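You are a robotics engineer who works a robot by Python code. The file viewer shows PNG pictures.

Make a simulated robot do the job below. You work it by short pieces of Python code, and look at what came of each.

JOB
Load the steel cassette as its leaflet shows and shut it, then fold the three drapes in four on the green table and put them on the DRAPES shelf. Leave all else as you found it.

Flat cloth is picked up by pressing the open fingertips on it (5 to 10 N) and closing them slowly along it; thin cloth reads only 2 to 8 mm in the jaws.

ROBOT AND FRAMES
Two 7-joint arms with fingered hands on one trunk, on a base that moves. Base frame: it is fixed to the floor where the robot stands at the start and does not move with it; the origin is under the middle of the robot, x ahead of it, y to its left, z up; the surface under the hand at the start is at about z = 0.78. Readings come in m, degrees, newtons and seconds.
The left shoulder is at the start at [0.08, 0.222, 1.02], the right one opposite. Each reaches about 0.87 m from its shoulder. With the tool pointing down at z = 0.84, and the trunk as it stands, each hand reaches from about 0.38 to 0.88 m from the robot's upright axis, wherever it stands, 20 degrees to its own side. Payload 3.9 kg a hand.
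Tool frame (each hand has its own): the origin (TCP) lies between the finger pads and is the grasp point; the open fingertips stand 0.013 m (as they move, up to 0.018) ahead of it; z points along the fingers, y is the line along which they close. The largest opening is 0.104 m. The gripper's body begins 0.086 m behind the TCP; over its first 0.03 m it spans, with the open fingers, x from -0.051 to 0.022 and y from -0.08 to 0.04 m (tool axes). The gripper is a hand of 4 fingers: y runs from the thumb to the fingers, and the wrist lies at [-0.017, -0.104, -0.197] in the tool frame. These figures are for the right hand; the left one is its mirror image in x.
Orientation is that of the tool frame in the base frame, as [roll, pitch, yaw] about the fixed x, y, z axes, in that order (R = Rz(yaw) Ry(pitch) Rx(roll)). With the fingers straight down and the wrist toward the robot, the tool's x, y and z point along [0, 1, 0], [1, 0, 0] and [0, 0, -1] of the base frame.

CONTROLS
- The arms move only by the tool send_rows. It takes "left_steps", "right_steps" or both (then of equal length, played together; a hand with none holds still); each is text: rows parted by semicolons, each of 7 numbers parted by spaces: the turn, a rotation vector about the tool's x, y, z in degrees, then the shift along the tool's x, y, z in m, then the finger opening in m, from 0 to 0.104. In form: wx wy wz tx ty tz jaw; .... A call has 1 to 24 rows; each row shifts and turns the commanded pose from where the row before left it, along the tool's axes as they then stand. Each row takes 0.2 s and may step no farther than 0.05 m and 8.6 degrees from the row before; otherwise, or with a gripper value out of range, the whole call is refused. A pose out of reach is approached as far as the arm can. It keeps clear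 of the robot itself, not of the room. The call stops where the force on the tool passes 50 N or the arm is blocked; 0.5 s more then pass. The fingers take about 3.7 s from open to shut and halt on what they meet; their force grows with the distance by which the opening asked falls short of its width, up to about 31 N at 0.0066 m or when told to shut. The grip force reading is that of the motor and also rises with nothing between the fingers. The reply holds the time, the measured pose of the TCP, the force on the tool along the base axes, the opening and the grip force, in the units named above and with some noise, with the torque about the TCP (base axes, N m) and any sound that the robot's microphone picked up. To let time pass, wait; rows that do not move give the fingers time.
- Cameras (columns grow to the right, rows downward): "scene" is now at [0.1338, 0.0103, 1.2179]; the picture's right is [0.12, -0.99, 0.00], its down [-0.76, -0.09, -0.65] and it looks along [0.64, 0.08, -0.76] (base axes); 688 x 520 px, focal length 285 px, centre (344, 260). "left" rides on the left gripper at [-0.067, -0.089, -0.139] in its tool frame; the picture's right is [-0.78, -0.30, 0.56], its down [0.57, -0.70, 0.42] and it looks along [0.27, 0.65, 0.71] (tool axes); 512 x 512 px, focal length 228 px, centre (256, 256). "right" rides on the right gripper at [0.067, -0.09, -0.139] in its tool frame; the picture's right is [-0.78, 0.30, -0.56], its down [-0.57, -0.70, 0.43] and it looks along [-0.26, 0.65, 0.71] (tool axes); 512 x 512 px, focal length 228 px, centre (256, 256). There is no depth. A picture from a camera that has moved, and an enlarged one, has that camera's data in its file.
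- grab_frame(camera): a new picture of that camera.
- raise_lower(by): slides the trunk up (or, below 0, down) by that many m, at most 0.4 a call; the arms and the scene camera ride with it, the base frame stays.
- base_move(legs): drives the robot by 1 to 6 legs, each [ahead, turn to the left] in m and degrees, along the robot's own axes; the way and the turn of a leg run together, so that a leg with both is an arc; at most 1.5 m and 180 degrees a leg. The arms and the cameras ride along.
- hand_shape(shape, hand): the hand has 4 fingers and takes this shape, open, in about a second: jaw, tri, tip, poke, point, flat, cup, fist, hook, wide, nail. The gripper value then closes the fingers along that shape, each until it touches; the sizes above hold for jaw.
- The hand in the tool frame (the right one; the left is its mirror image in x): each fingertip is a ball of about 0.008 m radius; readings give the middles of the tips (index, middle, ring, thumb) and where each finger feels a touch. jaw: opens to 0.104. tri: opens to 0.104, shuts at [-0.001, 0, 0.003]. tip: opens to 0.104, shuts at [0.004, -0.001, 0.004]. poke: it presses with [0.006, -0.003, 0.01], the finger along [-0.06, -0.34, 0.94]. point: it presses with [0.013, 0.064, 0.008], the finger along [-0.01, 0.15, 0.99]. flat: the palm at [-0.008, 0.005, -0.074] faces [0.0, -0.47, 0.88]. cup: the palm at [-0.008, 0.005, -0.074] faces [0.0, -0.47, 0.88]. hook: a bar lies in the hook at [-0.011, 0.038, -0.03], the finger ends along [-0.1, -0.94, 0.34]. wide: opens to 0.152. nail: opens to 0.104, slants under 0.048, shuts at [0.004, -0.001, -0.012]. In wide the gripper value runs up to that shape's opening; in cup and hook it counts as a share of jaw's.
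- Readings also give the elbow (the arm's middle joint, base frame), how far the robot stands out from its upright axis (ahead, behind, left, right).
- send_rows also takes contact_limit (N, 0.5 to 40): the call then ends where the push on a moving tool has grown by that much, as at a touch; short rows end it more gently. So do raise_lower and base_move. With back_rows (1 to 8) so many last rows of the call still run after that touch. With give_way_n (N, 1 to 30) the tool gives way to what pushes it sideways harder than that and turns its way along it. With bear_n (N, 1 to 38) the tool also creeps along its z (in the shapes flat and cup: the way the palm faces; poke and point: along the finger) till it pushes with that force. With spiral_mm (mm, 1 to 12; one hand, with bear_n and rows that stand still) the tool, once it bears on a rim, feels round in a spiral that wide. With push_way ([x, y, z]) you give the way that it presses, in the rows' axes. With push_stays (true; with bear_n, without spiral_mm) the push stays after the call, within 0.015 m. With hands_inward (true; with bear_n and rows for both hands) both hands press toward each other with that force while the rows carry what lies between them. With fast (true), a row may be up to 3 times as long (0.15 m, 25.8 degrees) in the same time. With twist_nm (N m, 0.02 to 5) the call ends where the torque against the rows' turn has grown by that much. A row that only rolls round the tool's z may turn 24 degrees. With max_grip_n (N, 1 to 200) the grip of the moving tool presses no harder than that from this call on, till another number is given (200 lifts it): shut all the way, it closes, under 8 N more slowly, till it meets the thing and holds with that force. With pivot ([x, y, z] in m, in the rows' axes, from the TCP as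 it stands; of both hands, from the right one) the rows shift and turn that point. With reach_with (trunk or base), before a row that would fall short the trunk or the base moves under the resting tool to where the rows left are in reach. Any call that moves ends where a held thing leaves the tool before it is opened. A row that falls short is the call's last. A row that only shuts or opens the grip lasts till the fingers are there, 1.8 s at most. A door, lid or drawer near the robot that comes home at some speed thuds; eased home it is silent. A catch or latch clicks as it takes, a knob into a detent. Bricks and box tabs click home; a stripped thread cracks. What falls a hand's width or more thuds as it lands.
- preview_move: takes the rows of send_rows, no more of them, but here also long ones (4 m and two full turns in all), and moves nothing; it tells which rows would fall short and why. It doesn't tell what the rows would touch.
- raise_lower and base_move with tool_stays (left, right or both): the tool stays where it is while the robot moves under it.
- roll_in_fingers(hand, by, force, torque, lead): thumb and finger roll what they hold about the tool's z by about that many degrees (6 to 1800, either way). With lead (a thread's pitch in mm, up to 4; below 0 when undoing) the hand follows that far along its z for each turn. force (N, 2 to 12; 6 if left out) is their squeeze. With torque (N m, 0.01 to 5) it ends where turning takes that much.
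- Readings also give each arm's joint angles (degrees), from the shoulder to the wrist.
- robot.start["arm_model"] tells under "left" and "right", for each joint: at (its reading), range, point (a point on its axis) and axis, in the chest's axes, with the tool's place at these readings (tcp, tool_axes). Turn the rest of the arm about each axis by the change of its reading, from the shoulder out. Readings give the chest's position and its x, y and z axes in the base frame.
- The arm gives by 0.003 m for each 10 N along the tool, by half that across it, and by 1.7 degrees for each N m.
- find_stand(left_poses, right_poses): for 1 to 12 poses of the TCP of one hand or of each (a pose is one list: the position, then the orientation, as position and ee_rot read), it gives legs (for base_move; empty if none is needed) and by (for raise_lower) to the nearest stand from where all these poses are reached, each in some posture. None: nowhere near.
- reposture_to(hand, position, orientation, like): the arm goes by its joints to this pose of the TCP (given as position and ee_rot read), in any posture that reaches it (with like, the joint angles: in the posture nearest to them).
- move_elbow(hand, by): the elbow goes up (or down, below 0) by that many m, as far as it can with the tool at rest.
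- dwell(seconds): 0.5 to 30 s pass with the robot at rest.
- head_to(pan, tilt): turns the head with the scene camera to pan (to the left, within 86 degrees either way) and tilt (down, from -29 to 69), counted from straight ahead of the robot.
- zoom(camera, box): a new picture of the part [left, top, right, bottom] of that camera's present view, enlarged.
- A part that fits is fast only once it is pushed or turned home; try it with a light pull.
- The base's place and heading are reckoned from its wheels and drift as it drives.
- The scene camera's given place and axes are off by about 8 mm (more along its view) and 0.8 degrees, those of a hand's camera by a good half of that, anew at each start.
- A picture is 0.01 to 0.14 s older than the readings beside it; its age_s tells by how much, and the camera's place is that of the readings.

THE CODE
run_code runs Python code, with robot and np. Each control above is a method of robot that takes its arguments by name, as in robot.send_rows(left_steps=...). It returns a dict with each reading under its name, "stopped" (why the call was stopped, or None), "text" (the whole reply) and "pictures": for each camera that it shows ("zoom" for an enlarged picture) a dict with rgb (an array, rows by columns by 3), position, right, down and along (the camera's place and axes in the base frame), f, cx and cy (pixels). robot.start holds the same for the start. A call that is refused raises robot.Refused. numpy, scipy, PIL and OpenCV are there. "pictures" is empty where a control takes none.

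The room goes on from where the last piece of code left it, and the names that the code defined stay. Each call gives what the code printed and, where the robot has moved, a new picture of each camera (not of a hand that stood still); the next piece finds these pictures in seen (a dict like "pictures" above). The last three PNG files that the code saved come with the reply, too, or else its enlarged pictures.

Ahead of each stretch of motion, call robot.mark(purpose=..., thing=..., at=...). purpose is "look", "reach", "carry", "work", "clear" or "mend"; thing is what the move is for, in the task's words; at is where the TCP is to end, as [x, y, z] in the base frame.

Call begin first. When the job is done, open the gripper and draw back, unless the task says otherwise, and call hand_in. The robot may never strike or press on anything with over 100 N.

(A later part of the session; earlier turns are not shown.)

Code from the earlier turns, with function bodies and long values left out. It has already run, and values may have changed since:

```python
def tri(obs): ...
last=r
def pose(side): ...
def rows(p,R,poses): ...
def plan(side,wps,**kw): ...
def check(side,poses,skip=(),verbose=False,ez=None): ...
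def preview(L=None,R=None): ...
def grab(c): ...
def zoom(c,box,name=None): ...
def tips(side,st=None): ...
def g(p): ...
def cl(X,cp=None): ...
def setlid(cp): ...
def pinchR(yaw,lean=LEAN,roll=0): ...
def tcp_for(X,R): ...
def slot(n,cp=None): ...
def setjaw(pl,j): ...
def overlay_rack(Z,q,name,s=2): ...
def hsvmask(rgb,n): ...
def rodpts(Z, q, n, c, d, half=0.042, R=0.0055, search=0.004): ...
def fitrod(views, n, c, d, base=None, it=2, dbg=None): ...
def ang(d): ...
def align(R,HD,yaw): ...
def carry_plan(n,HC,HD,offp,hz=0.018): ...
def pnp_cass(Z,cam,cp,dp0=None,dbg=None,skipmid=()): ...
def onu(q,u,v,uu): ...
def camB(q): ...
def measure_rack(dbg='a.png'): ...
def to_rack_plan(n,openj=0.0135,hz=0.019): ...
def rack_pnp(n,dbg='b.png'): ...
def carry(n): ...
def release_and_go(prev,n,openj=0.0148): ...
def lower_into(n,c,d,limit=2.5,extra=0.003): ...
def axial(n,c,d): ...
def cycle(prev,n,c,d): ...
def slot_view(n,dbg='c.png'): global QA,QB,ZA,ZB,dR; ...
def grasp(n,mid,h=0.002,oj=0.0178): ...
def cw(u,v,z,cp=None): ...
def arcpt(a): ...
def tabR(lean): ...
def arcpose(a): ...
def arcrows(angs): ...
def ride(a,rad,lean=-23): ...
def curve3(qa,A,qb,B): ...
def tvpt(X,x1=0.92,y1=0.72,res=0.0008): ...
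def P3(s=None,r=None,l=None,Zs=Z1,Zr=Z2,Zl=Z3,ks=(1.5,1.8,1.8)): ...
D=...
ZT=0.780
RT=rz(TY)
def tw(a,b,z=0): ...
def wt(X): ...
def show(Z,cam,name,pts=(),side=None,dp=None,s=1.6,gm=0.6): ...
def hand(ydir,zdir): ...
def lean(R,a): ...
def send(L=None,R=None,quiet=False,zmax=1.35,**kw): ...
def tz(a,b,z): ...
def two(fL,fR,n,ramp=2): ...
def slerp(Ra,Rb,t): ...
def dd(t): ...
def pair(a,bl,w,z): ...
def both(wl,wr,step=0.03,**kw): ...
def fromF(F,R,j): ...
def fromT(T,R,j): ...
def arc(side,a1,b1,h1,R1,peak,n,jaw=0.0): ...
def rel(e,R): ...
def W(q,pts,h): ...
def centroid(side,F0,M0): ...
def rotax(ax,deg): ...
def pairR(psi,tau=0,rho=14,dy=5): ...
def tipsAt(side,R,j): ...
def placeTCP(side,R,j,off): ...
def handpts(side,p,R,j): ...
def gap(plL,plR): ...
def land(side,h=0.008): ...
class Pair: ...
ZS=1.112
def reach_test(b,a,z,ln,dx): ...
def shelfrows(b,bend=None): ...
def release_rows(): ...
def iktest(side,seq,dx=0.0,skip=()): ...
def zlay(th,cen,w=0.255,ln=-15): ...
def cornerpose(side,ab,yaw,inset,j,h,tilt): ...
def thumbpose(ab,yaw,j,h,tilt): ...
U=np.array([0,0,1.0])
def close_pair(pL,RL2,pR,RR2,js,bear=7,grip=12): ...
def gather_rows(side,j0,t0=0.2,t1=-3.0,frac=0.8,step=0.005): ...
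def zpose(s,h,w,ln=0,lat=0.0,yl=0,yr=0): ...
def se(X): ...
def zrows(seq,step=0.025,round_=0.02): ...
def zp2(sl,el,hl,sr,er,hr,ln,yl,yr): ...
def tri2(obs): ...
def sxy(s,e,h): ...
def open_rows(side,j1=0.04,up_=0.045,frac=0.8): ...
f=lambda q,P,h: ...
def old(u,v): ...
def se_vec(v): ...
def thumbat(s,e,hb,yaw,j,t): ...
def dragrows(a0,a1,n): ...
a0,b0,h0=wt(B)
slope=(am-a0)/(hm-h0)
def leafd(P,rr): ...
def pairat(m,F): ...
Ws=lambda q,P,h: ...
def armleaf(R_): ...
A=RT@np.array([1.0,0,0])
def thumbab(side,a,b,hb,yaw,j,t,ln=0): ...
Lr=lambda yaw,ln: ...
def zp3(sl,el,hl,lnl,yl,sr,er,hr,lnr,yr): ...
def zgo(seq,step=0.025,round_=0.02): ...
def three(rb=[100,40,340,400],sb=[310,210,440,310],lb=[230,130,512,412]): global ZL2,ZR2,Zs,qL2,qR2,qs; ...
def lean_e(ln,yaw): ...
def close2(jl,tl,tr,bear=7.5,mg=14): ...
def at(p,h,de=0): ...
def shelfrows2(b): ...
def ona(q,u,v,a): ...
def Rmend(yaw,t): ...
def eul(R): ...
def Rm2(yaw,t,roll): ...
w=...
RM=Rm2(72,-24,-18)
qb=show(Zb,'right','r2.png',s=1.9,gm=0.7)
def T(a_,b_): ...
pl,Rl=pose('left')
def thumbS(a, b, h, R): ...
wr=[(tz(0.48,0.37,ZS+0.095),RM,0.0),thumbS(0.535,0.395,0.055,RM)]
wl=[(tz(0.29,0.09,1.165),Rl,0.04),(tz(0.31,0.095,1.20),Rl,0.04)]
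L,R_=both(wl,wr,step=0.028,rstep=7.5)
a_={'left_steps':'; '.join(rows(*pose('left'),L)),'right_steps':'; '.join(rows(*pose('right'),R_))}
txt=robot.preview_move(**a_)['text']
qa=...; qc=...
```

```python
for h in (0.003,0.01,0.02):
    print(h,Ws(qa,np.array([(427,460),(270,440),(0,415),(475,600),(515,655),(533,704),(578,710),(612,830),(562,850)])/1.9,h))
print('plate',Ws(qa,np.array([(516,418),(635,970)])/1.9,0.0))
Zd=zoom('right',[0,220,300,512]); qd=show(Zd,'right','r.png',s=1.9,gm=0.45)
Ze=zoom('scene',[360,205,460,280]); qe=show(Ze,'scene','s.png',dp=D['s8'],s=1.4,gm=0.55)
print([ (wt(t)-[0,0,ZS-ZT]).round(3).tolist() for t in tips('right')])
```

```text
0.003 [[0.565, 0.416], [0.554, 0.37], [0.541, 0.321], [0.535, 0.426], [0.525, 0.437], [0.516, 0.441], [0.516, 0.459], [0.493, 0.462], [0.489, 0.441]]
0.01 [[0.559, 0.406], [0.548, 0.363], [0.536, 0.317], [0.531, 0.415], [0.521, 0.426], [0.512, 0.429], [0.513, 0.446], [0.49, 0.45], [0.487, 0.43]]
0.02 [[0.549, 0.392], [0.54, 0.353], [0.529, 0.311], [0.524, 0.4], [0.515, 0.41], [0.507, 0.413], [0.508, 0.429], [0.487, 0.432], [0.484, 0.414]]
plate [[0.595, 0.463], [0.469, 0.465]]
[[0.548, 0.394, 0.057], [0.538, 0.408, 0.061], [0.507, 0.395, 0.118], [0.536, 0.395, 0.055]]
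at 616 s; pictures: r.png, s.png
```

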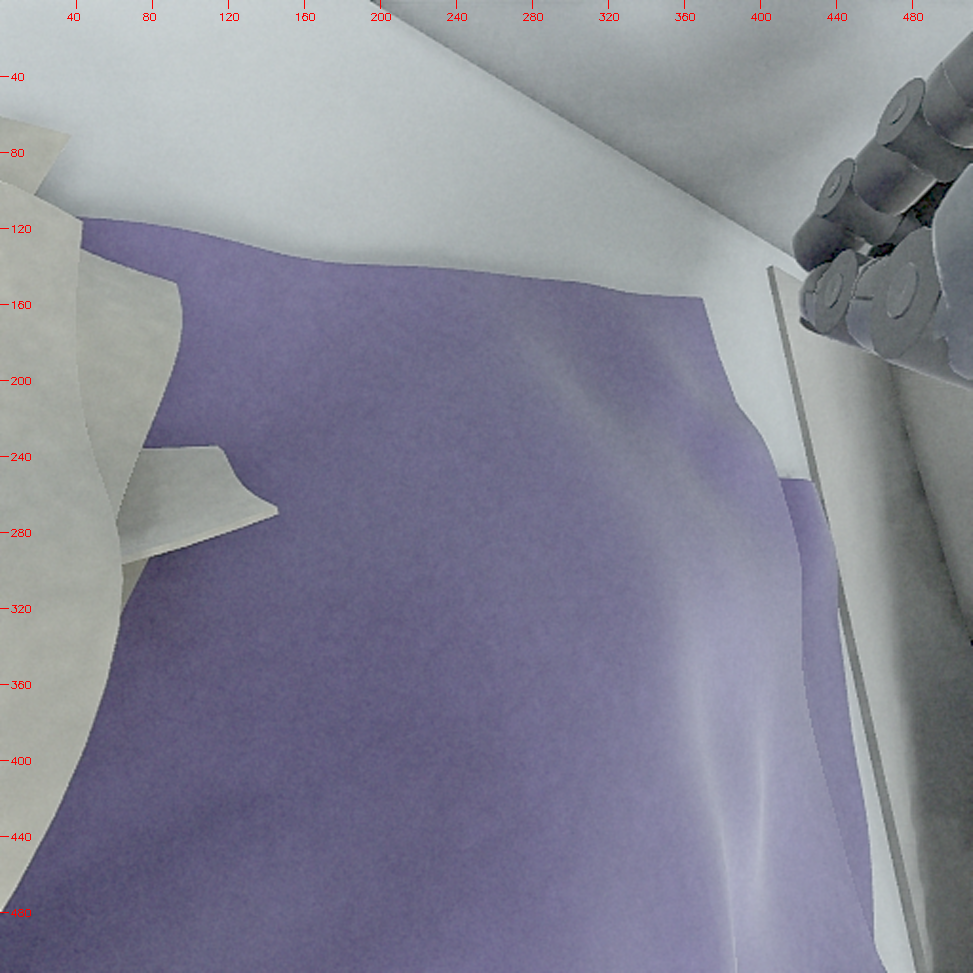

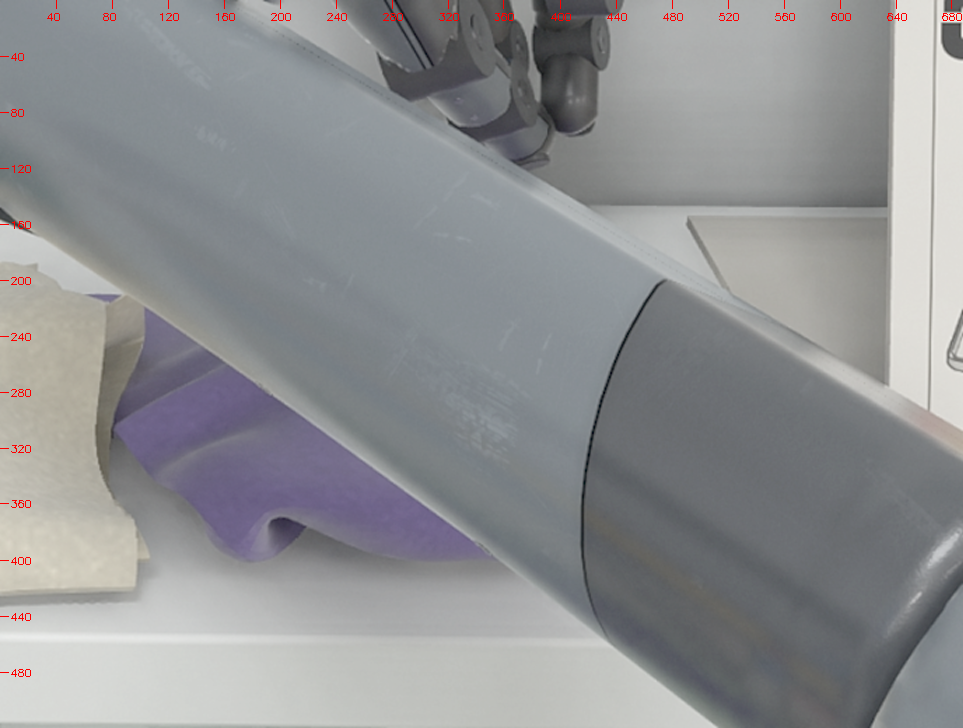

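```python
def boardd(P_,rr_):
    out=[]
    for X,r_ in zip(P_,rr_):
        a,b,h=wt(X); n=(a0+slope*(h-h0)-a)/np.hypot(1,slope); db=max(b0-b,0)
        out.append(min(np.hypot(n,db),np.hypot(max(0.60-a,0),db))-r_)
    return np.array(out)
print(a0,slope,h0,b0)
for a_,b_ in ((0.547,0.401),(0.538,0.42),(0.528,0.436)):
    x=thumbS(a_,b_,0.012,RM); P_,rr_=handpts('right',*x); d=boardd(P_,rr_); i=d.argmin()
    print(a_,b_,'board',round(d[i],3),i,(wt(P_[i])-[0,0,ZS-ZT]).round(3),'wall',round(0.618-max(wt(p)[0]+r0 for p,r0 in zip(P_,rr_)),3))
R_=plan('right',[thumbS(0.547,0.401,0.03,RM),thumbS(0.547,0.401,0.012,RM),thumbS(0.528,0.436,0.012,RM)],step=0.012,round_=0.002)
check('right',R_); preview(R=R_)
```

```text
0.4118194489272959 0.5578093353074197 0.336 0.4637004914641277
0.547 0.401 board 0.051 6 [0.575 0.407 0.078] wall 0.021
0.538 0.42 board 0.04 6 [0.566 0.426 0.078] wall 0.03
0.528 0.436 board 0.029 15 [0.489 0.404 0.115] wall 0.04
end q [ 76.  28. -56.  53.  12. -78.  59.] {'table': (0.342, 'elbow', 9), 'shelf': (0.036, 'hand', 5), 'shelf2': (0.272, 'cam', 4), 'wall': (0.022, 'hand', 3), 'cass': (0.314, 'elbow', 9), 'model': (0.454, 'cap', 4), 'leaflet': (-0.005, 'hand', 9), 'leaflet2': (0.322, 'cam', 0)}
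every row is in reach
right fingertips at the last pose, as now bent (base frame): [[0.813, 0.203, 1.126], [0.804, 0.188, 1.131], [0.772, 0.2, 1.188], [0.8, 0.201, 1.125]]
at 616 s; pictures: scene
```

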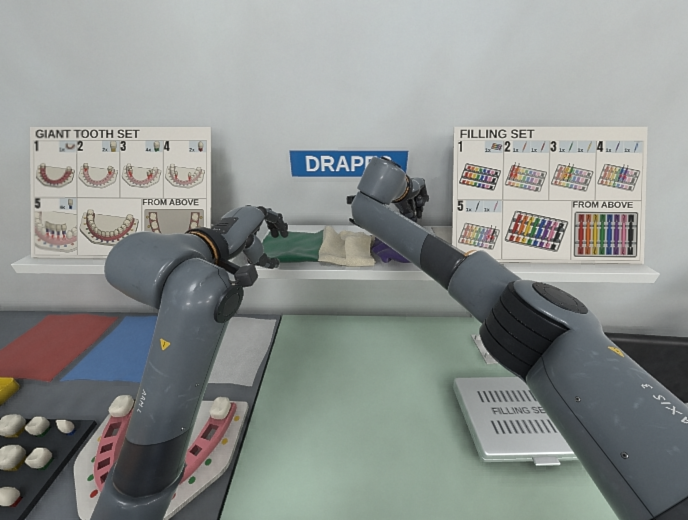

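```python
print(Ws(qa,np.array([(0,70),(280,238),(550,403)])/1.9,0.0), Ws(qd,np.array([(372,0),(790,252)])/1.9,0.0))
P_,rr_=handpts('right',*pose('right')); w=np.array([wt(p) for p in P_]); i=np.argmax(w[:,0]+rr_); print(i,w[i],rr_[i])
for t,ro in ((-24,-18),(-30,-14),(-32,-12)):
    R0_=Rm2(72,t,ro)
    for a_,b_ in ((0.547,0.401),(0.528,0.436)):
        x=thumbS(a_,b_,0.012,R0_); P_,rr_=handpts('right',*x); d=boardd(P_,rr_)
        print(t,ro,'board',d.min().round(3),'max a',round(max(wt(p)[0]+r0 for p,r0 in zip(P_,rr_)),3),'low',(P_[:,2]-ZS-rr_)[[0,4,11,12,13]].round(3))
```

```text
[[0.609, 0.313], [0.609, 0.378], [0.608, 0.485]] [[0.61, 0.309], [0.61, 0.484]]
Traceback (most recent call last):
  File "code351", line 2, in <module>
    P_,rr_=handpts('right',*pose('right')); w=np.array([wt(p) for p in P_]); i=np.argmax(w[:,0]+rr_); print(i,w[i],rr_[i])
           ~~~~~~~^^^^^^^^^^^^^^^^^^^^^^^^
TypeError: handpts() missing 1 required positional argument: 'j'
at 616 s; pictures: none, as the robot has not moved
```

```python
for t,ro in ((-24,-18),(-30,-14),(-32,-10)):
    R0_=Rm2(72,t,ro)
    for a_,b_ in ((0.547,0.401),(0.528,0.436)):
        x=thumbS(a_,b_,0.012,R0_); P_,rr_=handpts('right',*x); d=boardd(P_,rr_)
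        print(t,ro,'board',d.min().round(3),'max a',round(max(wt(p)[0]+r0 for p,r0 in zip(P_,rr_)),3),'low',(P_[:,2]-ZS-rr_)[[0,4,11,12,13]].round(3))
    check('right',plan('right',[thumbS(0.547,0.401,0.012,R0_),thumbS(0.528,0.436,0.012,R0_)],step=0.012,round_=0.002))
```

```text
-24 -18 board 0.051 max a 0.597 low [0.006 0.013 0.003 0.017 0.029]
-24 -18 board 0.029 max a 0.578 low [0.006 0.013 0.003 0.017 0.029]
end q [ 76.  28. -56.  53.  12. -78.  59.] {'table': (0.342, 'elbow', 8), 'shelf': (0.036, 'hand', 4), 'shelf2': (0.272, 'cam', 3), 'wall': (0.024, 'hand', 4), 'cass': (0.314, 'elbow', 8), 'model': (0.453, 'cap', 4), 'leaflet': (-0.005, 'hand', 8), 'leaflet2': (0.322, 'cam', 0)}
-30 -14 board 0.054 max a 0.589 low [0.008 0.013 0.003 0.015 0.023]
-30 -14 board 0.022 max a 0.57 low [0.008 0.013 0.003 0.015 0.023]
end q [ 71.  32. -55.  61.   7. -76.  66.] {'table': (0.326, 'elbow', 8), 'shelf': (0.036, 'hand', 4), 'shelf2': (0.274, 'cam', 3), 'wall': (0.031, 'hand', 3), 'cass': (0.3, 'elbow', 8), 'model': (0.441, 'cap', 4), 'leaflet': (-0.007, 'hand', 8), 'leaflet2': (0.322, 'cam', 0)}
-32 -10 board 0.052 max a 0.585 low [0.01  0.013 0.002 0.014 0.021]
-32 -10 board 0.015 max a 0.566 low [0.01  0.013 0.002 0.014 0.021]
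end q [ 69.  34. -54.  66.   5. -73.  68.] {'table': (0.318, 'elbow', 8), 'shelf': (0.036, 'hand', 4), 'shelf2': (0.278, 'cam', 2), 'wall': (0.033, 'hand', 3), 'cass': (0.293, 'elbow', 8), 'model': (0.443, 'cap', 4), 'leaflet': (-0.01, 'hand', 8), 'leaflet2': (0.323, 'cam', 0)}
at 616 s; pictures: none, as the robot has not moved
```

```python
RM1=Rm2(72,-29,-15)
R_=plan('right',[thumbS(0.546,0.401,0.026,RM1)],step=0.014)
robot.mark(purpose='mend',thing='purple drape',at=thumbS(0.546,0.401,0.012,RM1)[0].tolist())
r=send(R=R_+[R_[-1]],quiet=True)
FR0=np.array(last['right_force']); MR0=np.array(last['right_moment']); print(FR0)
R_=[thumbS(0.546,0.401,h,RM1) for h in np.arange(0.022,0.001,-0.003)]
r=send(R=R_,contact_limit=2.0)
print([ (wt(t)-[0,0,ZS-ZT]).round(4).tolist() for t in tips('right')])
Za=zoom('right',[140,180,360,400]); qa=show(Za,'right','r.png',s=1.9,gm=0.5,side='right')
```

```text
[0.  0.7 0.3]
t=619.5 stop=stopped in row 7 (right hand): the force on the tool changed by as much as was asked; the commanded pose now lies on the row's line, as far along as the tool got
 right p=[0.822, 0.2365, 1.1302] rot=[150.1, 12.8, 64.6] F=[0.4, 0.6, 0.4] M=[-0.04, 0.08, -0.09] open=0.0 grip=12.8 q=[77.4, 23.0, -57.7, 46.9, 7.7, -72.7, 65.6] elbow=[0.3591, 0.1541, 1.1858]
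  | right joints allow a turn about the tool's z of: [20.0, -80.0]
  | stopped in row 7 (right hand): the force on the tool changed by as much as was asked; the commanded pose now lies on the row's line, as far along as the tool got
[[0.5601, 0.3986, 0.0158], [0.5498, 0.4136, 0.0188], [0.5132, 0.4004, 0.0756], [0.5493, 0.4021, 0.014]]
at 620 s; pictures: scene, right, r.png
```

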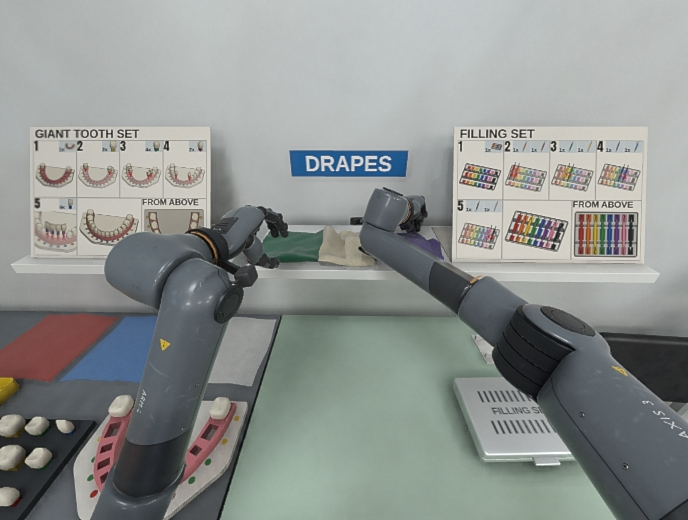

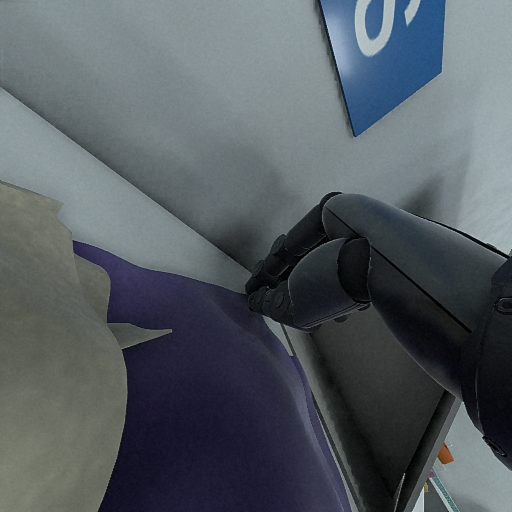

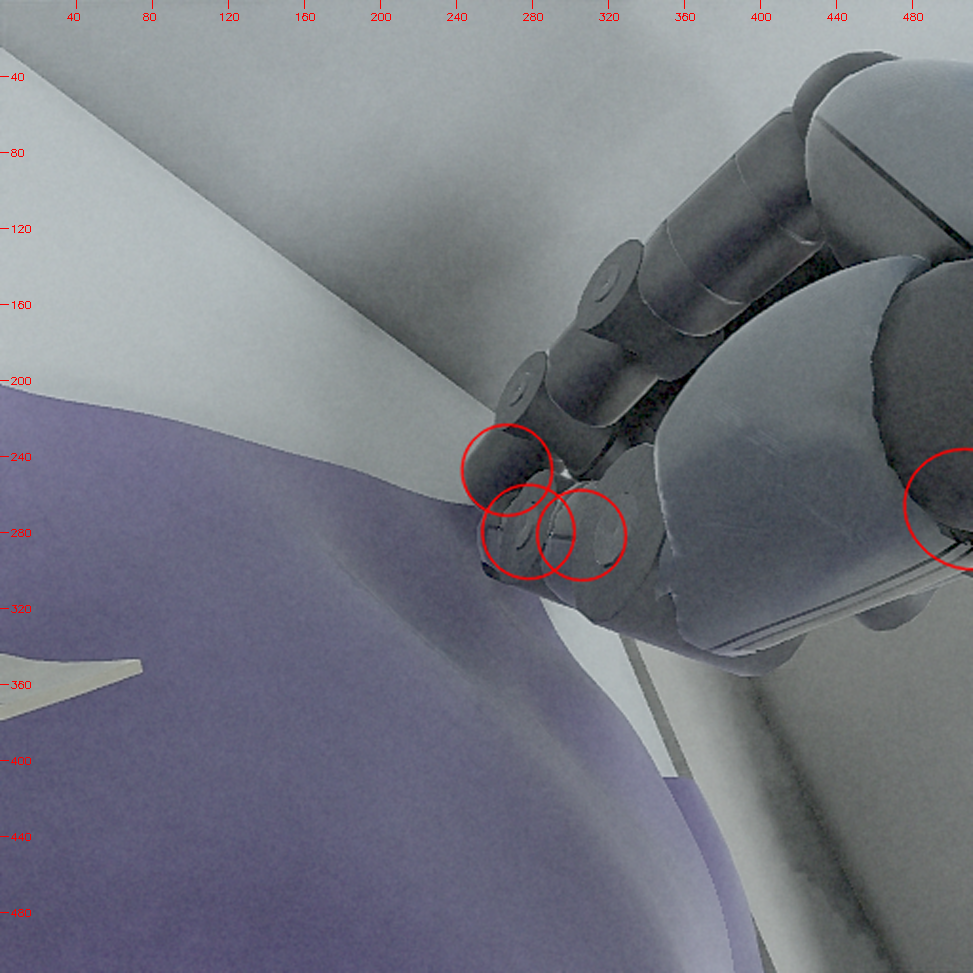

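```python
pr,Rr=pose('right'); Bv=RT@np.array([0,-1.0,0])
print('b axis',Bv, wt(pr+Bv*0.1)-wt(pr))
R_=[(pr,Rr,0.0)]*2+[(pr+(Bv*0.018-A*0.008)*k/4,Rr,0.0) for k in range(1,5)]
robot.mark(purpose='mend',thing='purple drape',at=R_[-1][0].tolist())
r=send(R=R_,bear_n=3.5,push_way=(Rr.T@np.array([0,0,-1.0])).round(3).tolist())
print([ (wt(t)-[0,0,ZS-ZT]).round(4).tolist() for t in tips('right')])
Za=grab('right'); qa=show(Za,'right','r.png',s=1.9,gm=0.5,side='right')
```

```text
b axis [ 0.0523 -0.9986  0.    ] [0.  0.1 0. ]
t=621.2 stop=None
 right p=[0.8144, 0.2194, 1.1292] rot=[149.8, 12.7, 64.6] F=[0.3, 1.6, 3.2] M=[-0.05, 0.04, -0.11] open=0.0 grip=13.0 q=[74.4, 26.9, -56.1, 53.3, 6.7, -74.2, 65.2] elbow=[0.357, 0.1309, 1.177]
  | right joints allow a turn about the tool's z of: [30.0, -80.0]
[[0.5517, 0.4152, 0.0148], [0.5414, 0.4302, 0.0178], [0.5047, 0.4164, 0.0755], [0.5412, 0.4188, 0.0139]]
at 621 s; pictures: scene, right, r.png
```

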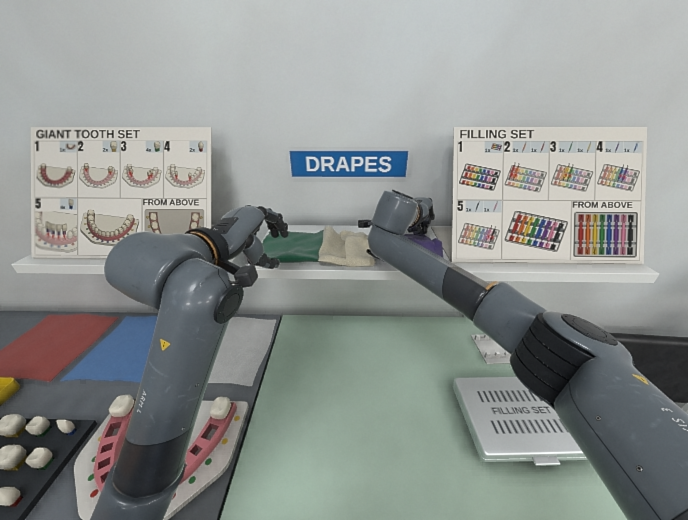

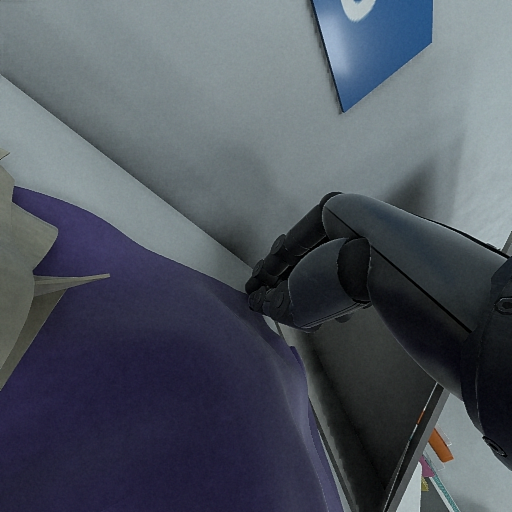

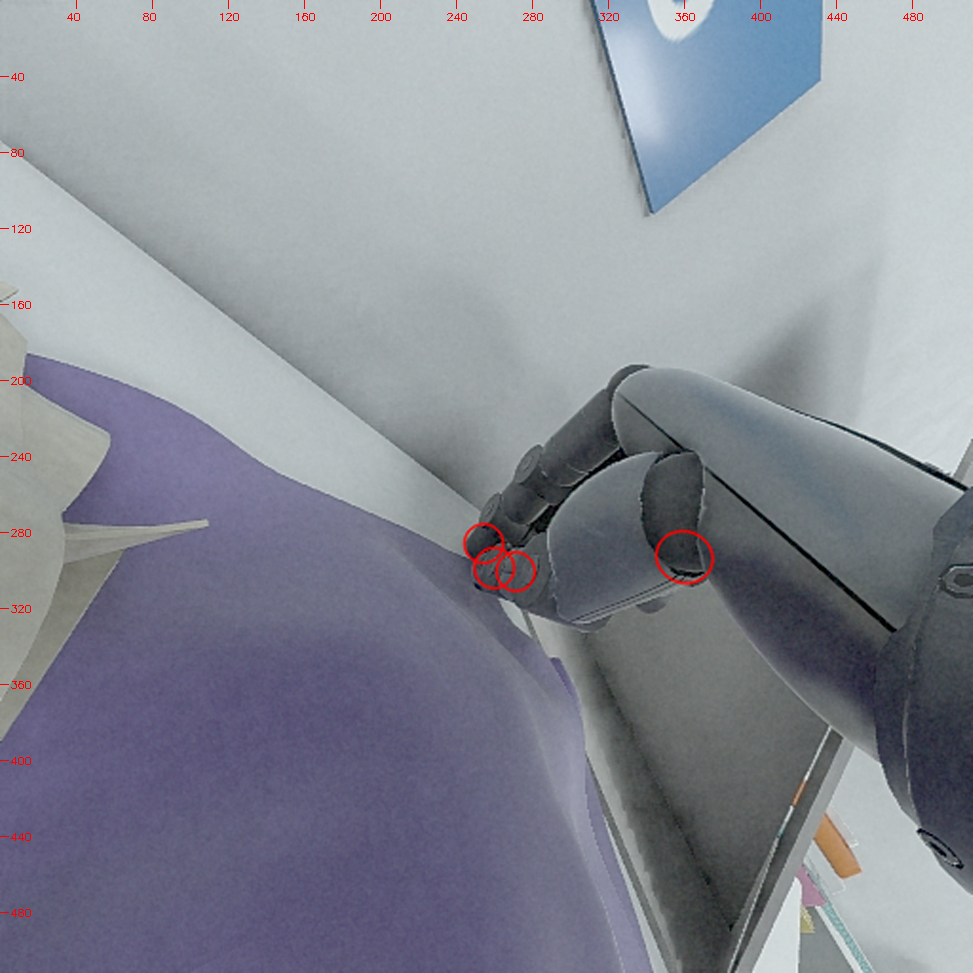

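```python
pr,Rr=pose('right')
R_=[(pr+(Bv*0.018-A*0.010)*k/4,Rr,0.0) for k in range(1,5)]
P_,rr_=handpts('right',*R_[-1]); print(boardd(P_,rr_).min())
assert boardd(P_,rr_).min()>0.015
r=send(R=R_,bear_n=3.5,push_way=(Rr.T@np.array([0,0,-1.0])).round(3).tolist())
print([ (wt(t)-[0,0,ZS-ZT]).round(4).tolist() for t in tips('right')])
pr,Rr=pose('right')
R_=plan('right',[(pr+U*0.02-Bv*0.002,Rr,0.0),(pr+U*0.05-Bv*0.04-A*0.01,Rr,0.0),(tz(0.47,0.35,ZS+0.10),RM,0.0)],step=0.022,round_=0.012)
print([round(float(boardd(*handpts('right',*x)).min()),3) for x in R_]); check('right',R_)
robot.mark(purpose='clear',thing='purple drape',at=R_[-1][0].tolist())
r=send(R=R_)
Za=zoom('right',[0,200,300,500]); qa=show(Za,'right','r.png',s=1.9,gm=0.5)
Zc=zoom('left',[280,150,512,340]); qc=show(Zc,'left','l.png',s=1.9,gm=0.55)
```

```text
0.024203328912005252
t=622.4 stop=None
 right p=[0.8051, 0.2006, 1.1294] rot=[149.8, 12.7, 64.6] F=[0.5, 1.5, 3.7] M=[-0.04, 0.04, -0.08] open=0.0 grip=13.4 q=[71.6, 30.7, -54.5, 59.4, 6.2, -75.7, 64.5] elbow=[0.3521, 0.1071, 1.17]
  | right joints allow a turn about the tool's z of: [30.0, -90.0]
[[0.5414, 0.4335, 0.015], [0.5311, 0.4485, 0.018], [0.4944, 0.4346, 0.0757], [0.531, 0.4371, 0.0141]]
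[0.022, 0.02, 0.029, 0.037, 0.046, 0.058, 0.073, 0.084, 0.09]
end q [ 81.  25. -52.  66.  11. -97.  58.] {'table': (0.329, 'elbow', 0), 'shelf': (0.042, 'hand', 0), 'shelf2': (0.259, 'cam', 8), 'wall': (0.047, 'hand', 0), 'cass': (0.302, 'elbow', 0), 'model': (0.462, 'cap', 0), 'leaflet': (-0.005, 'hand', 0), 'leaflet2': (0.277, 'cam', 8)}
t=624.8 stop=None
 right p=[0.7378, 0.2838, 1.2097] rot=[155.0, 16.7, 64.6] F=[0.1, 0.4, 0.2] M=[-0.03, 0.02, -0.04] open=0.0 grip=2.6 q=[80.2, 24.1, -50.5, 65.1, 9.9, -96.5, 56.9] elbow=[0.3622, 0.1521, 1.2051]
  | right joints allow a turn about the tool's z of: [40.0, -100.0]
at 625 s; pictures: scene, right, r.png, l.png
```

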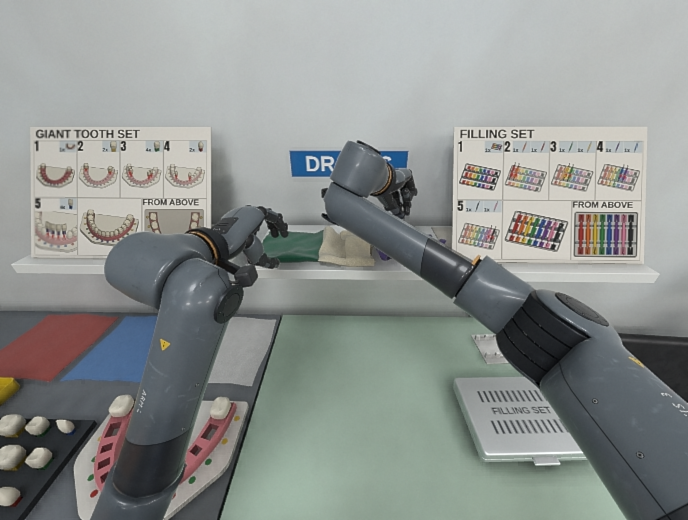

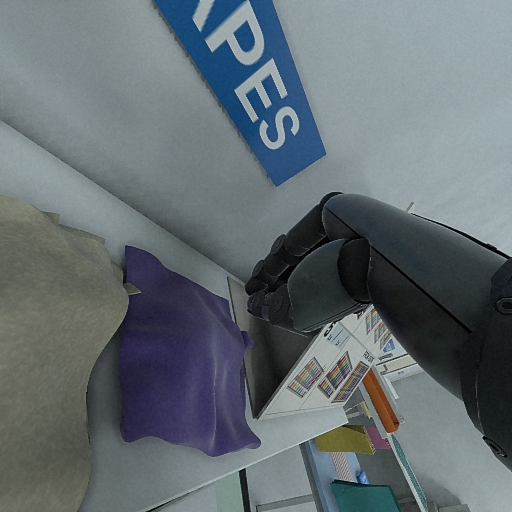

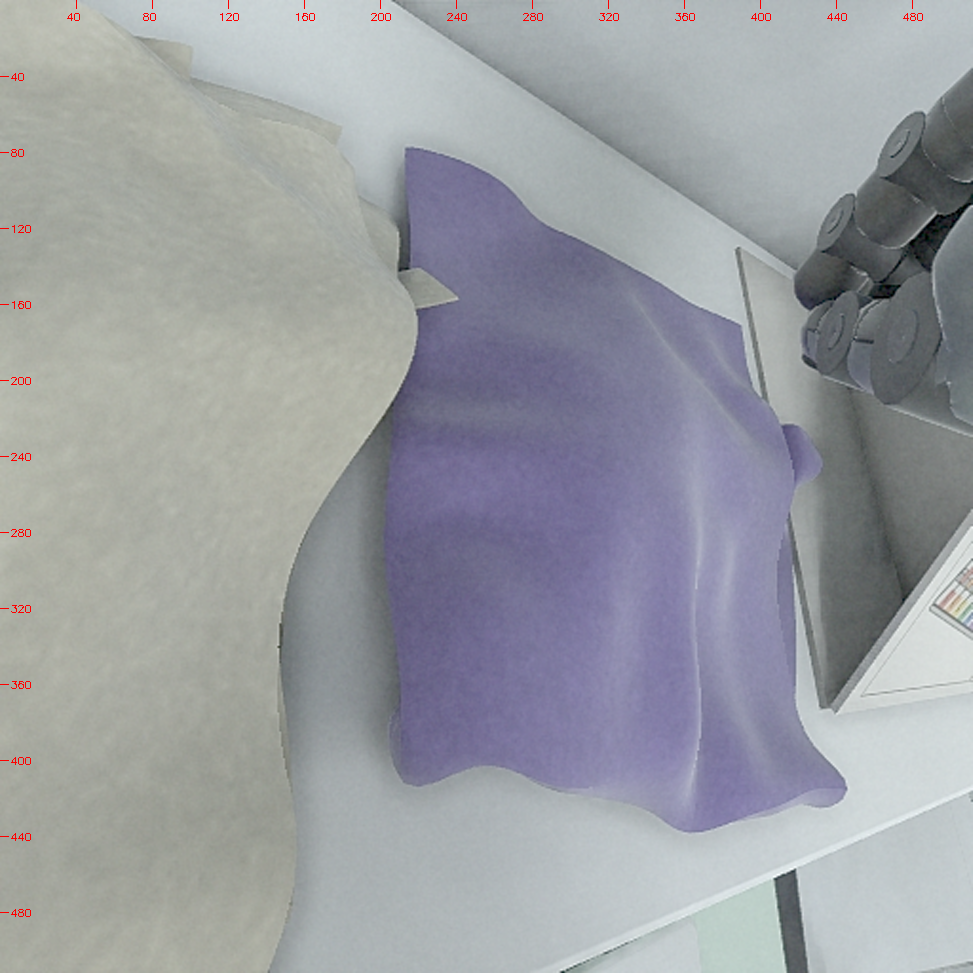

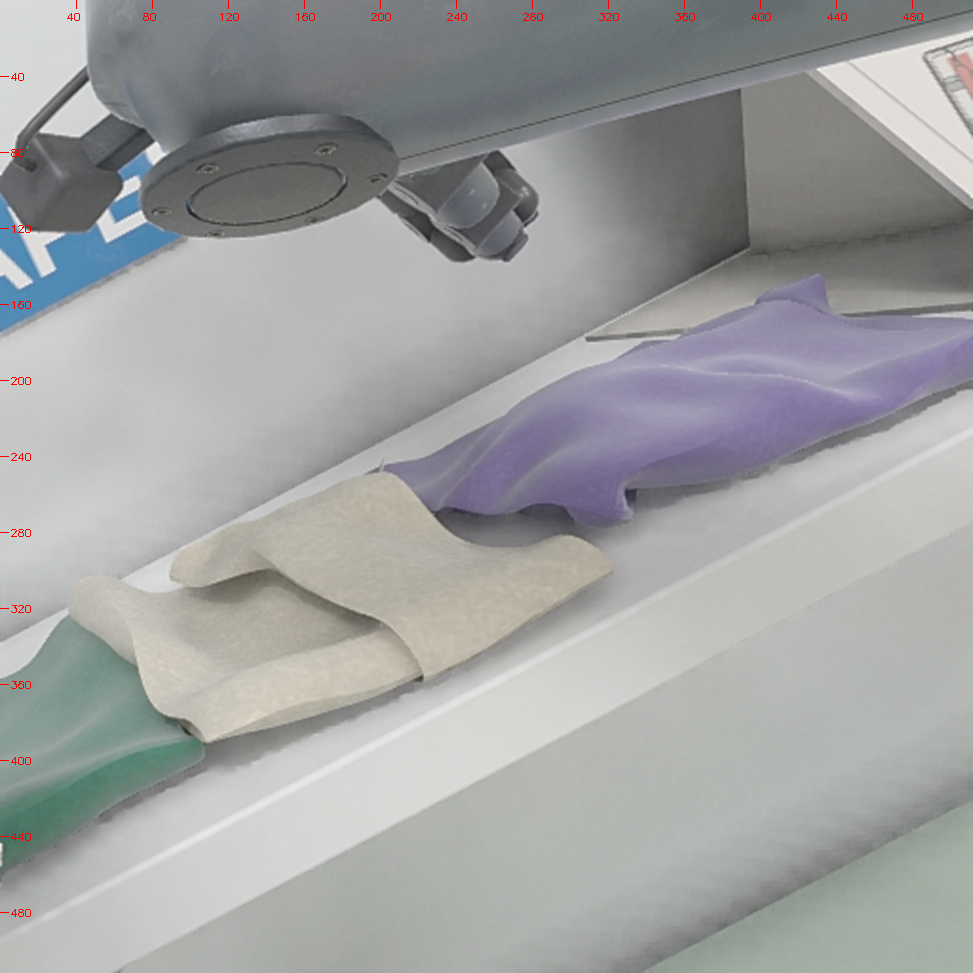

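```python
print('purple',Ws(qa,np.array([(406,148),(741,324),(790,425),(822,462),(846,790),(695,832),(412,785),(387,530)])/1.9,0.008))
print('beige far',Ws(qa,np.array([(192,45),(342,127),(398,232),(458,298)])/1.9,0.008))
print('spike',T((qa,458/1.9,298/1.9),(qc,383/1.9,460/1.9)),'purple lower corner',T((qa,822/1.9,462/1.9),(qc,820/1.9,275/1.9)))
Ze=zoom('scene',[305,215,395,283]); qe=show(Ze,'scene','s.png',dp=D['s8'],s=1.4,gm=0.8)
Zd=zoom('right',[0,150,200,350]); qd=show(Zd,'right','r.png',s=1.9,gm=0.7)
Zf=zoom('left',[285,225,435,335]); qf=show(Zf,'left','l.png',s=1.9,gm=0.8)
```

```text
purple [[0.544, 0.291], [0.541, 0.443], [0.502, 0.467], [0.49, 0.488], [0.383, 0.457], [0.384, 0.386], [0.402, 0.311], [0.444, 0.3]]
beige far [[0.542, 0.24], [0.54, 0.274], [0.516, 0.293], [0.503, 0.311]]
spike ([0.488, 0.292, 0.027], [0.0049, 0.0049]) purple lower corner ([0.485, 0.47, 0.013], [0.0046, 0.0046])
at 625 s; pictures: s.png, r.png, l.png
```

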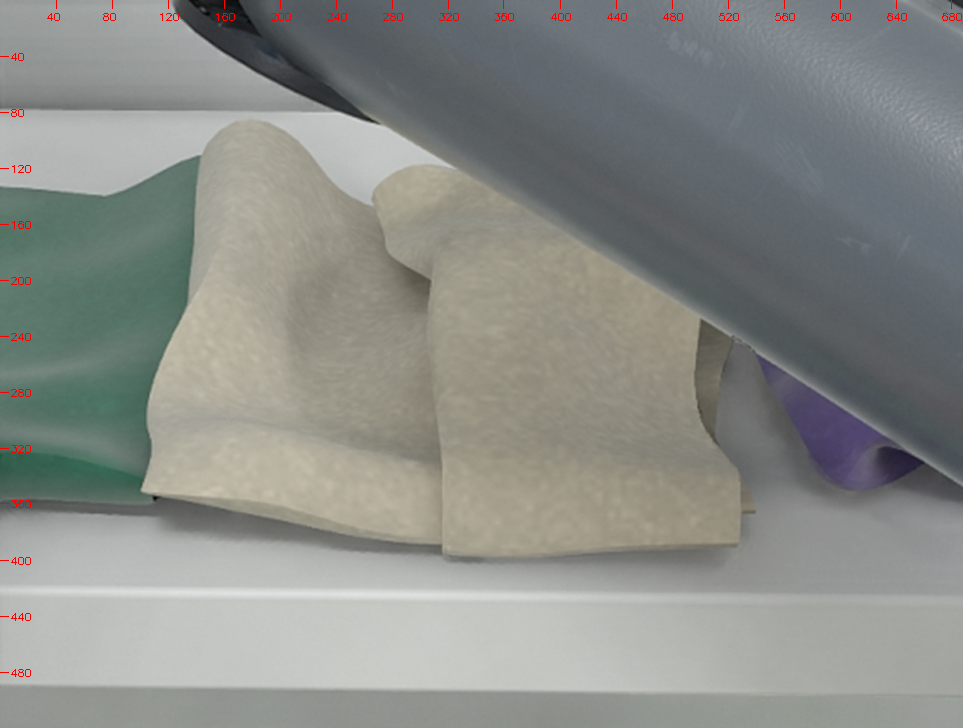

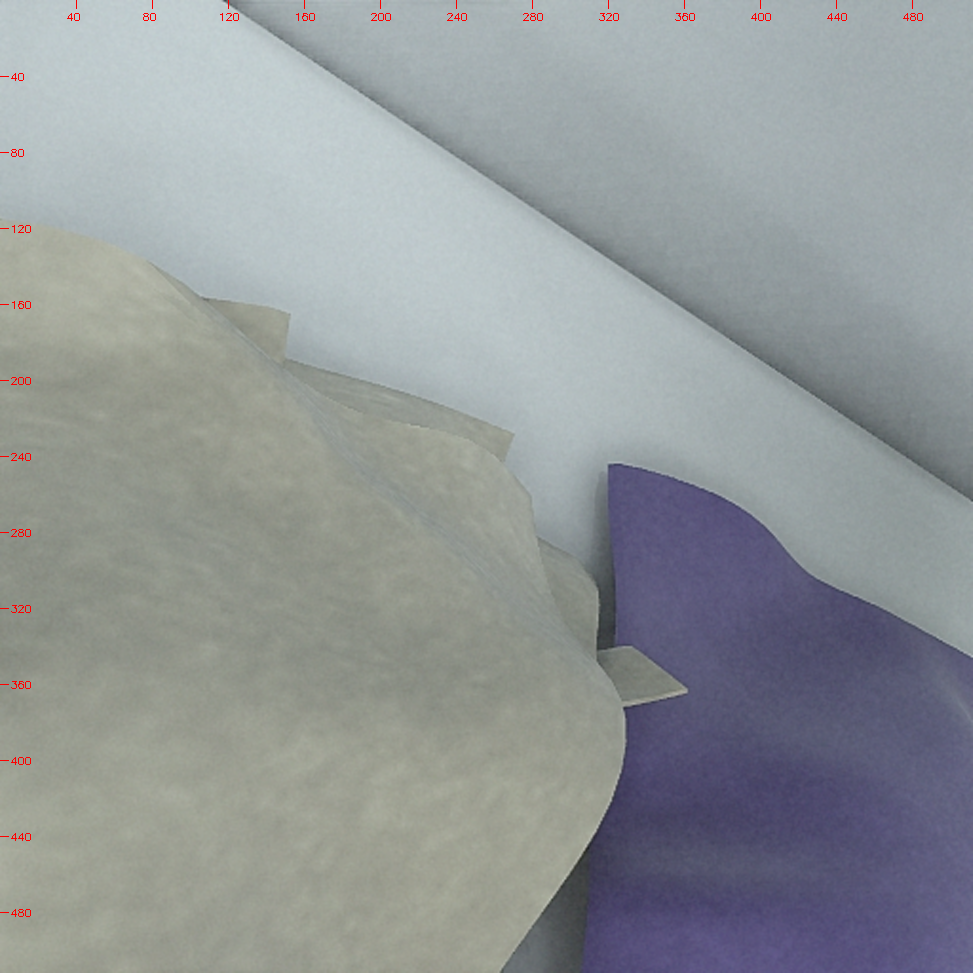

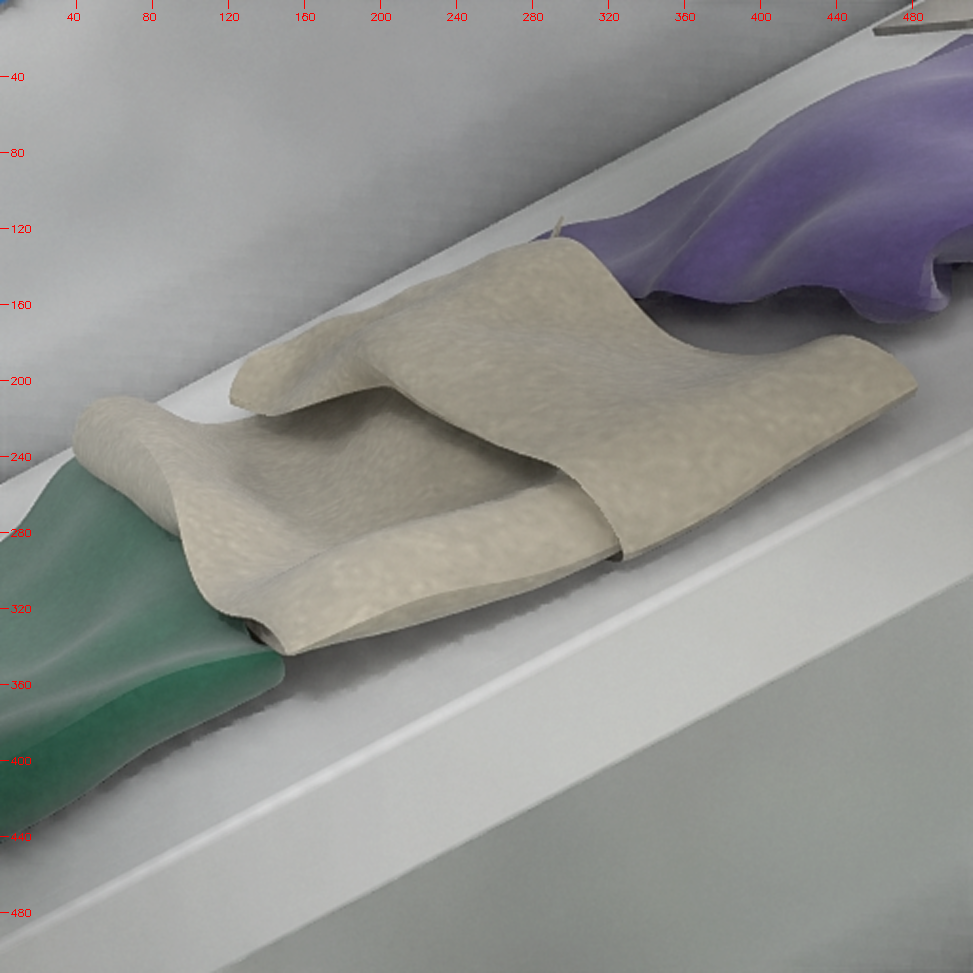

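```python
for h in (0.01,0.02,0.03): print(h,Ws(qd,np.array([(513,434),(470,440),(530,497),(597,590),(687,690),(625,740),(500,970),(290,314)])/1.9,h))
RB_=Rm2(95,-26,0)
wr=[(tz(0.485,0.29,ZS+0.085),slerp(RM,RB_,0.7),0.0),thumbS(0.499,0.263,0.055,RB_)]
R_=plan('right',wr,step=0.025,round_=0.02)
full=R_+[thumbS(0.499,0.263,0.016,RB_),thumbS(0.525,0.265,0.016,RB_)]
print(gap([(*pose('left'),0.04)]*len(full),full)); check('right',full)
P_,rr_=handpts('right',*full[-2]); print(np.c_[[wt(p)[:2] for p in P_],P_[:,2]-ZS-rr_].round(3)[[0,4,11,12,13,14,20]])
robot.mark(purpose='mend',thing='beige drape',at=full[-2][0].tolist())
r=send(R=R_)
Zd=zoom('right',[60,150,400,490]); qd=show(Zd,'right','r.png',s=1.9,gm=0.7,side='right',pts=[tz(0.499,0.263,ZS+0.02)])
```

```text
0.01 [[0.538, 0.273], [0.532, 0.267], [0.526, 0.278], [0.514, 0.291], [0.502, 0.309], [0.489, 0.3], [0.451, 0.287], [0.539, 0.24]]
0.02 [[0.527, 0.269], [0.522, 0.263], [0.517, 0.273], [0.505, 0.286], [0.494, 0.302], [0.482, 0.293], [0.446, 0.282], [0.529, 0.238]]
0.03 [[0.517, 0.264], [0.512, 0.259], [0.507, 0.268], [0.497, 0.28], [0.486, 0.295], [0.475, 0.287], [0.442, 0.276], [0.518, 0.235]]
[0.092 0.087 0.082 0.079 0.077 0.077 0.077 0.071 0.084]
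end q [ 70.  23. -45.  65.  17. -59.  52.] {'table': (0.296, 'elbow', 7), 'shelf': (0.039, 'hand', 7), 'shelf2': (0.232, 'cam', 7), 'wall': (0.047, 'hand', 8), 'cass': (0.271, 'elbow', 7), 'model': (0.423, 'cam', 7), 'leaflet': (0.087, 'hand', 0), 'leaflet2': (0.275, 'cam', 1)}
[[0.513 0.251 0.014]
 [0.514 0.273 0.014]
 [0.498 0.263 0.007]
 [0.471 0.264 0.022]
 [0.429 0.263 0.034]
 [0.407 0.266 0.061]
 [0.359 0.201 0.095]]
t=626.7 stop=None
 right p=[0.7672, 0.3721, 1.1727] rot=[153.9, 0.1, 94.9] F=[0.1, 0.6, -0.3] M=[-0.05, -0.02, -0.08] open=0.0 grip=3.0 q=[70.6, 26.5, -44.2, 73.8, 18.9, -66.5, 52.5] elbow=[0.353, 0.124, 1.163]
  | right joints allow a turn about the tool's z of: [70.0, -80.0]
at 627 s; pictures: scene, right, r.png
```

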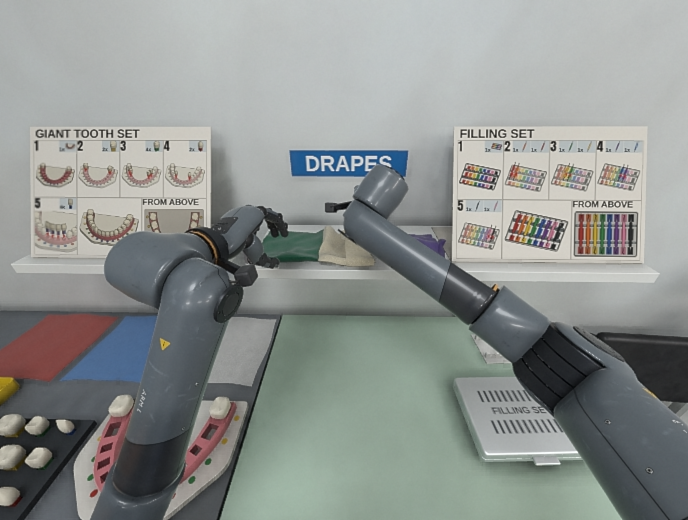

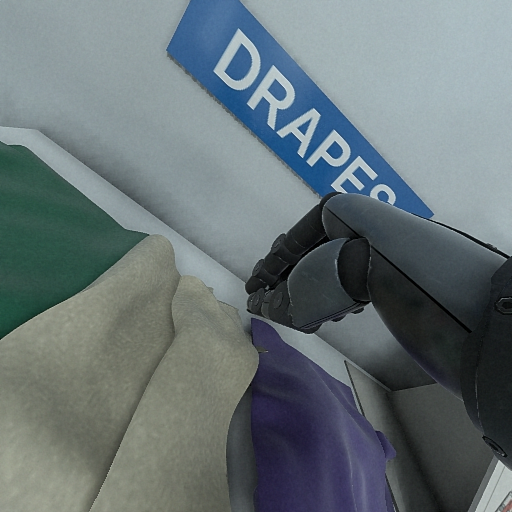

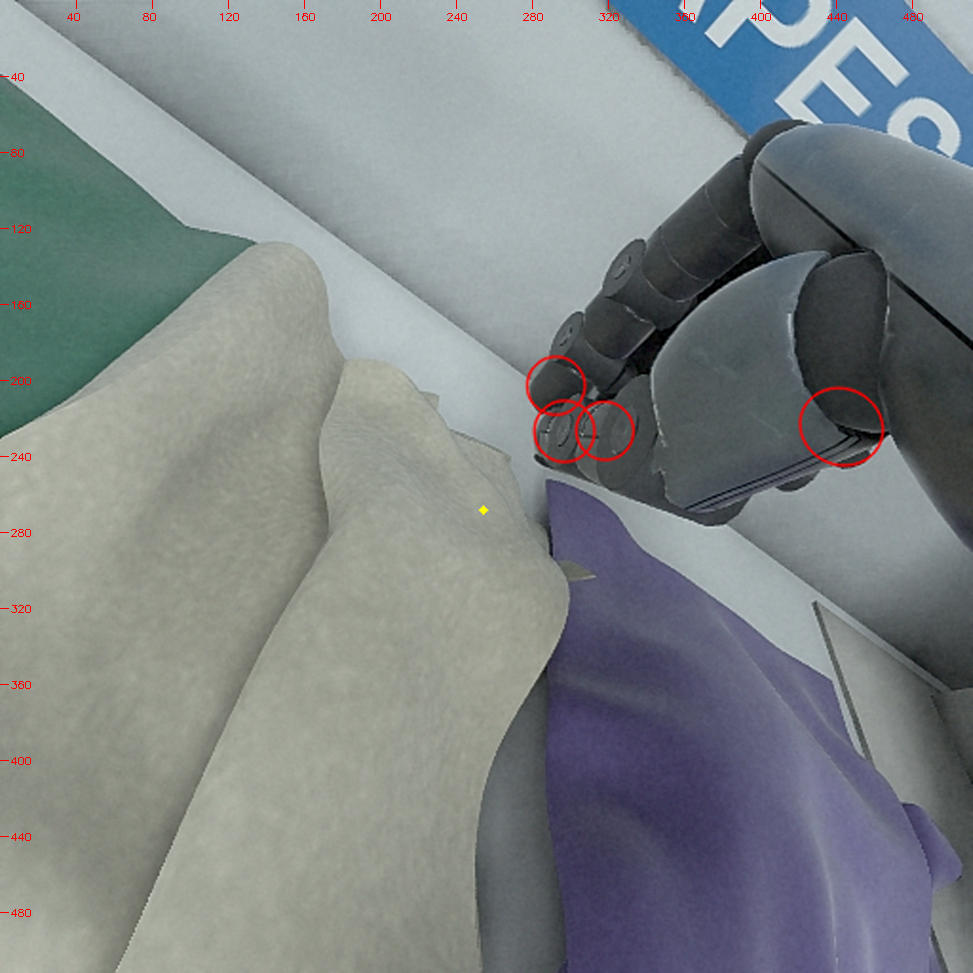

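```python
R_=plan('right',[thumbS(0.496,0.264,0.034,RB_)],step=0.012)+[thumbS(0.496+0.001*k,0.264,h,RB_) for k,h in enumerate(np.arange(0.030,0.005,-0.003))]
r=send(R=R_,contact_limit=2.0)
print([ (wt(t)-[0,0,ZS-ZT]).round(4).tolist() for t in tips('right')])
ht=tips('right')[3][2]-ZS
if r['stopped'] and ht<0.024:
    pr,Rr=pose('right')
    R_=[(pr,Rr,0.0)]*2+[(pr+A*0.024*k/5,Rr,0.0) for k in range(1,6)]
    robot.mark(purpose='mend',thing='beige drape',at=R_[-1][0].tolist())
    r=send(R=R_,bear_n=3.5,push_way=(Rr.T@np.array([0,0,-1.0])).round(3).tolist())
    print([ (wt(t)-[0,0,ZS-ZT]).round(4).tolist() for t in tips('right')])
Zd=grab('right'); qd=show(Zd,'right','r.png',s=1.9,gm=0.7,side='right')
Zf=zoom('left',[285,195,455,335]); qf=show(Zf,'left','l.png',s=1.9,gm=0.8)
Ze=zoom('scene',[305,215,395,283]); qe=show(Ze,'scene','s.png',dp=D['s8'],s=1.4,gm=0.8)
```

```text
t=629.7 stop=stopped in row 10 (right hand): the force on the tool changed by as much as was asked; the commanded pose now lies on the row's line, as far along as the tool got
 right p=[0.7689, 0.3729, 1.1334] rot=[153.9, 0.1, 94.7] F=[0.1, 0.6, 1.0] M=[-0.05, 0.0, -0.08] open=0.0 grip=13.1 q=[66.9, 25.6, -45.4, 73.5, 15.4, -63.6, 54.5] elbow=[0.3469, 0.1221, 1.1421]
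  | right joints allow a turn about the tool's z of: [60.0, -80.0]
  | stopped in row 10 (right hand): the force on the tool changed by as much as was asked; the commanded pose now lies on the row's line, as far along as the tool got
[[0.5124, 0.2561, 0.0196], [0.5088, 0.2735, 0.0191], [0.4756, 0.2946, 0.0771], [0.5044, 0.2633, 0.018]]
t=631.5 stop=None
 right p=[0.7923, 0.3739, 1.1307] rot=[153.9, 0.1, 94.7] F=[-0.8, 0.6, 2.3] M=[-0.05, -0.01, -0.09] open=0.0 grip=12.7 q=[69.8, 23.1, -45.9, 65.1, 16.5, -59.2, 53.1] elbow=[0.3519, 0.1389, 1.153]
  | right joints allow a turn about the tool's z of: [60.0, -70.0]
[[0.5358, 0.2563, 0.0169], [0.5322, 0.2738, 0.0164], [0.499, 0.2949, 0.0744], [0.5278, 0.2635, 0.0153]]
at 632 s; pictures: scene, right, r.png, l.png, s.png
```

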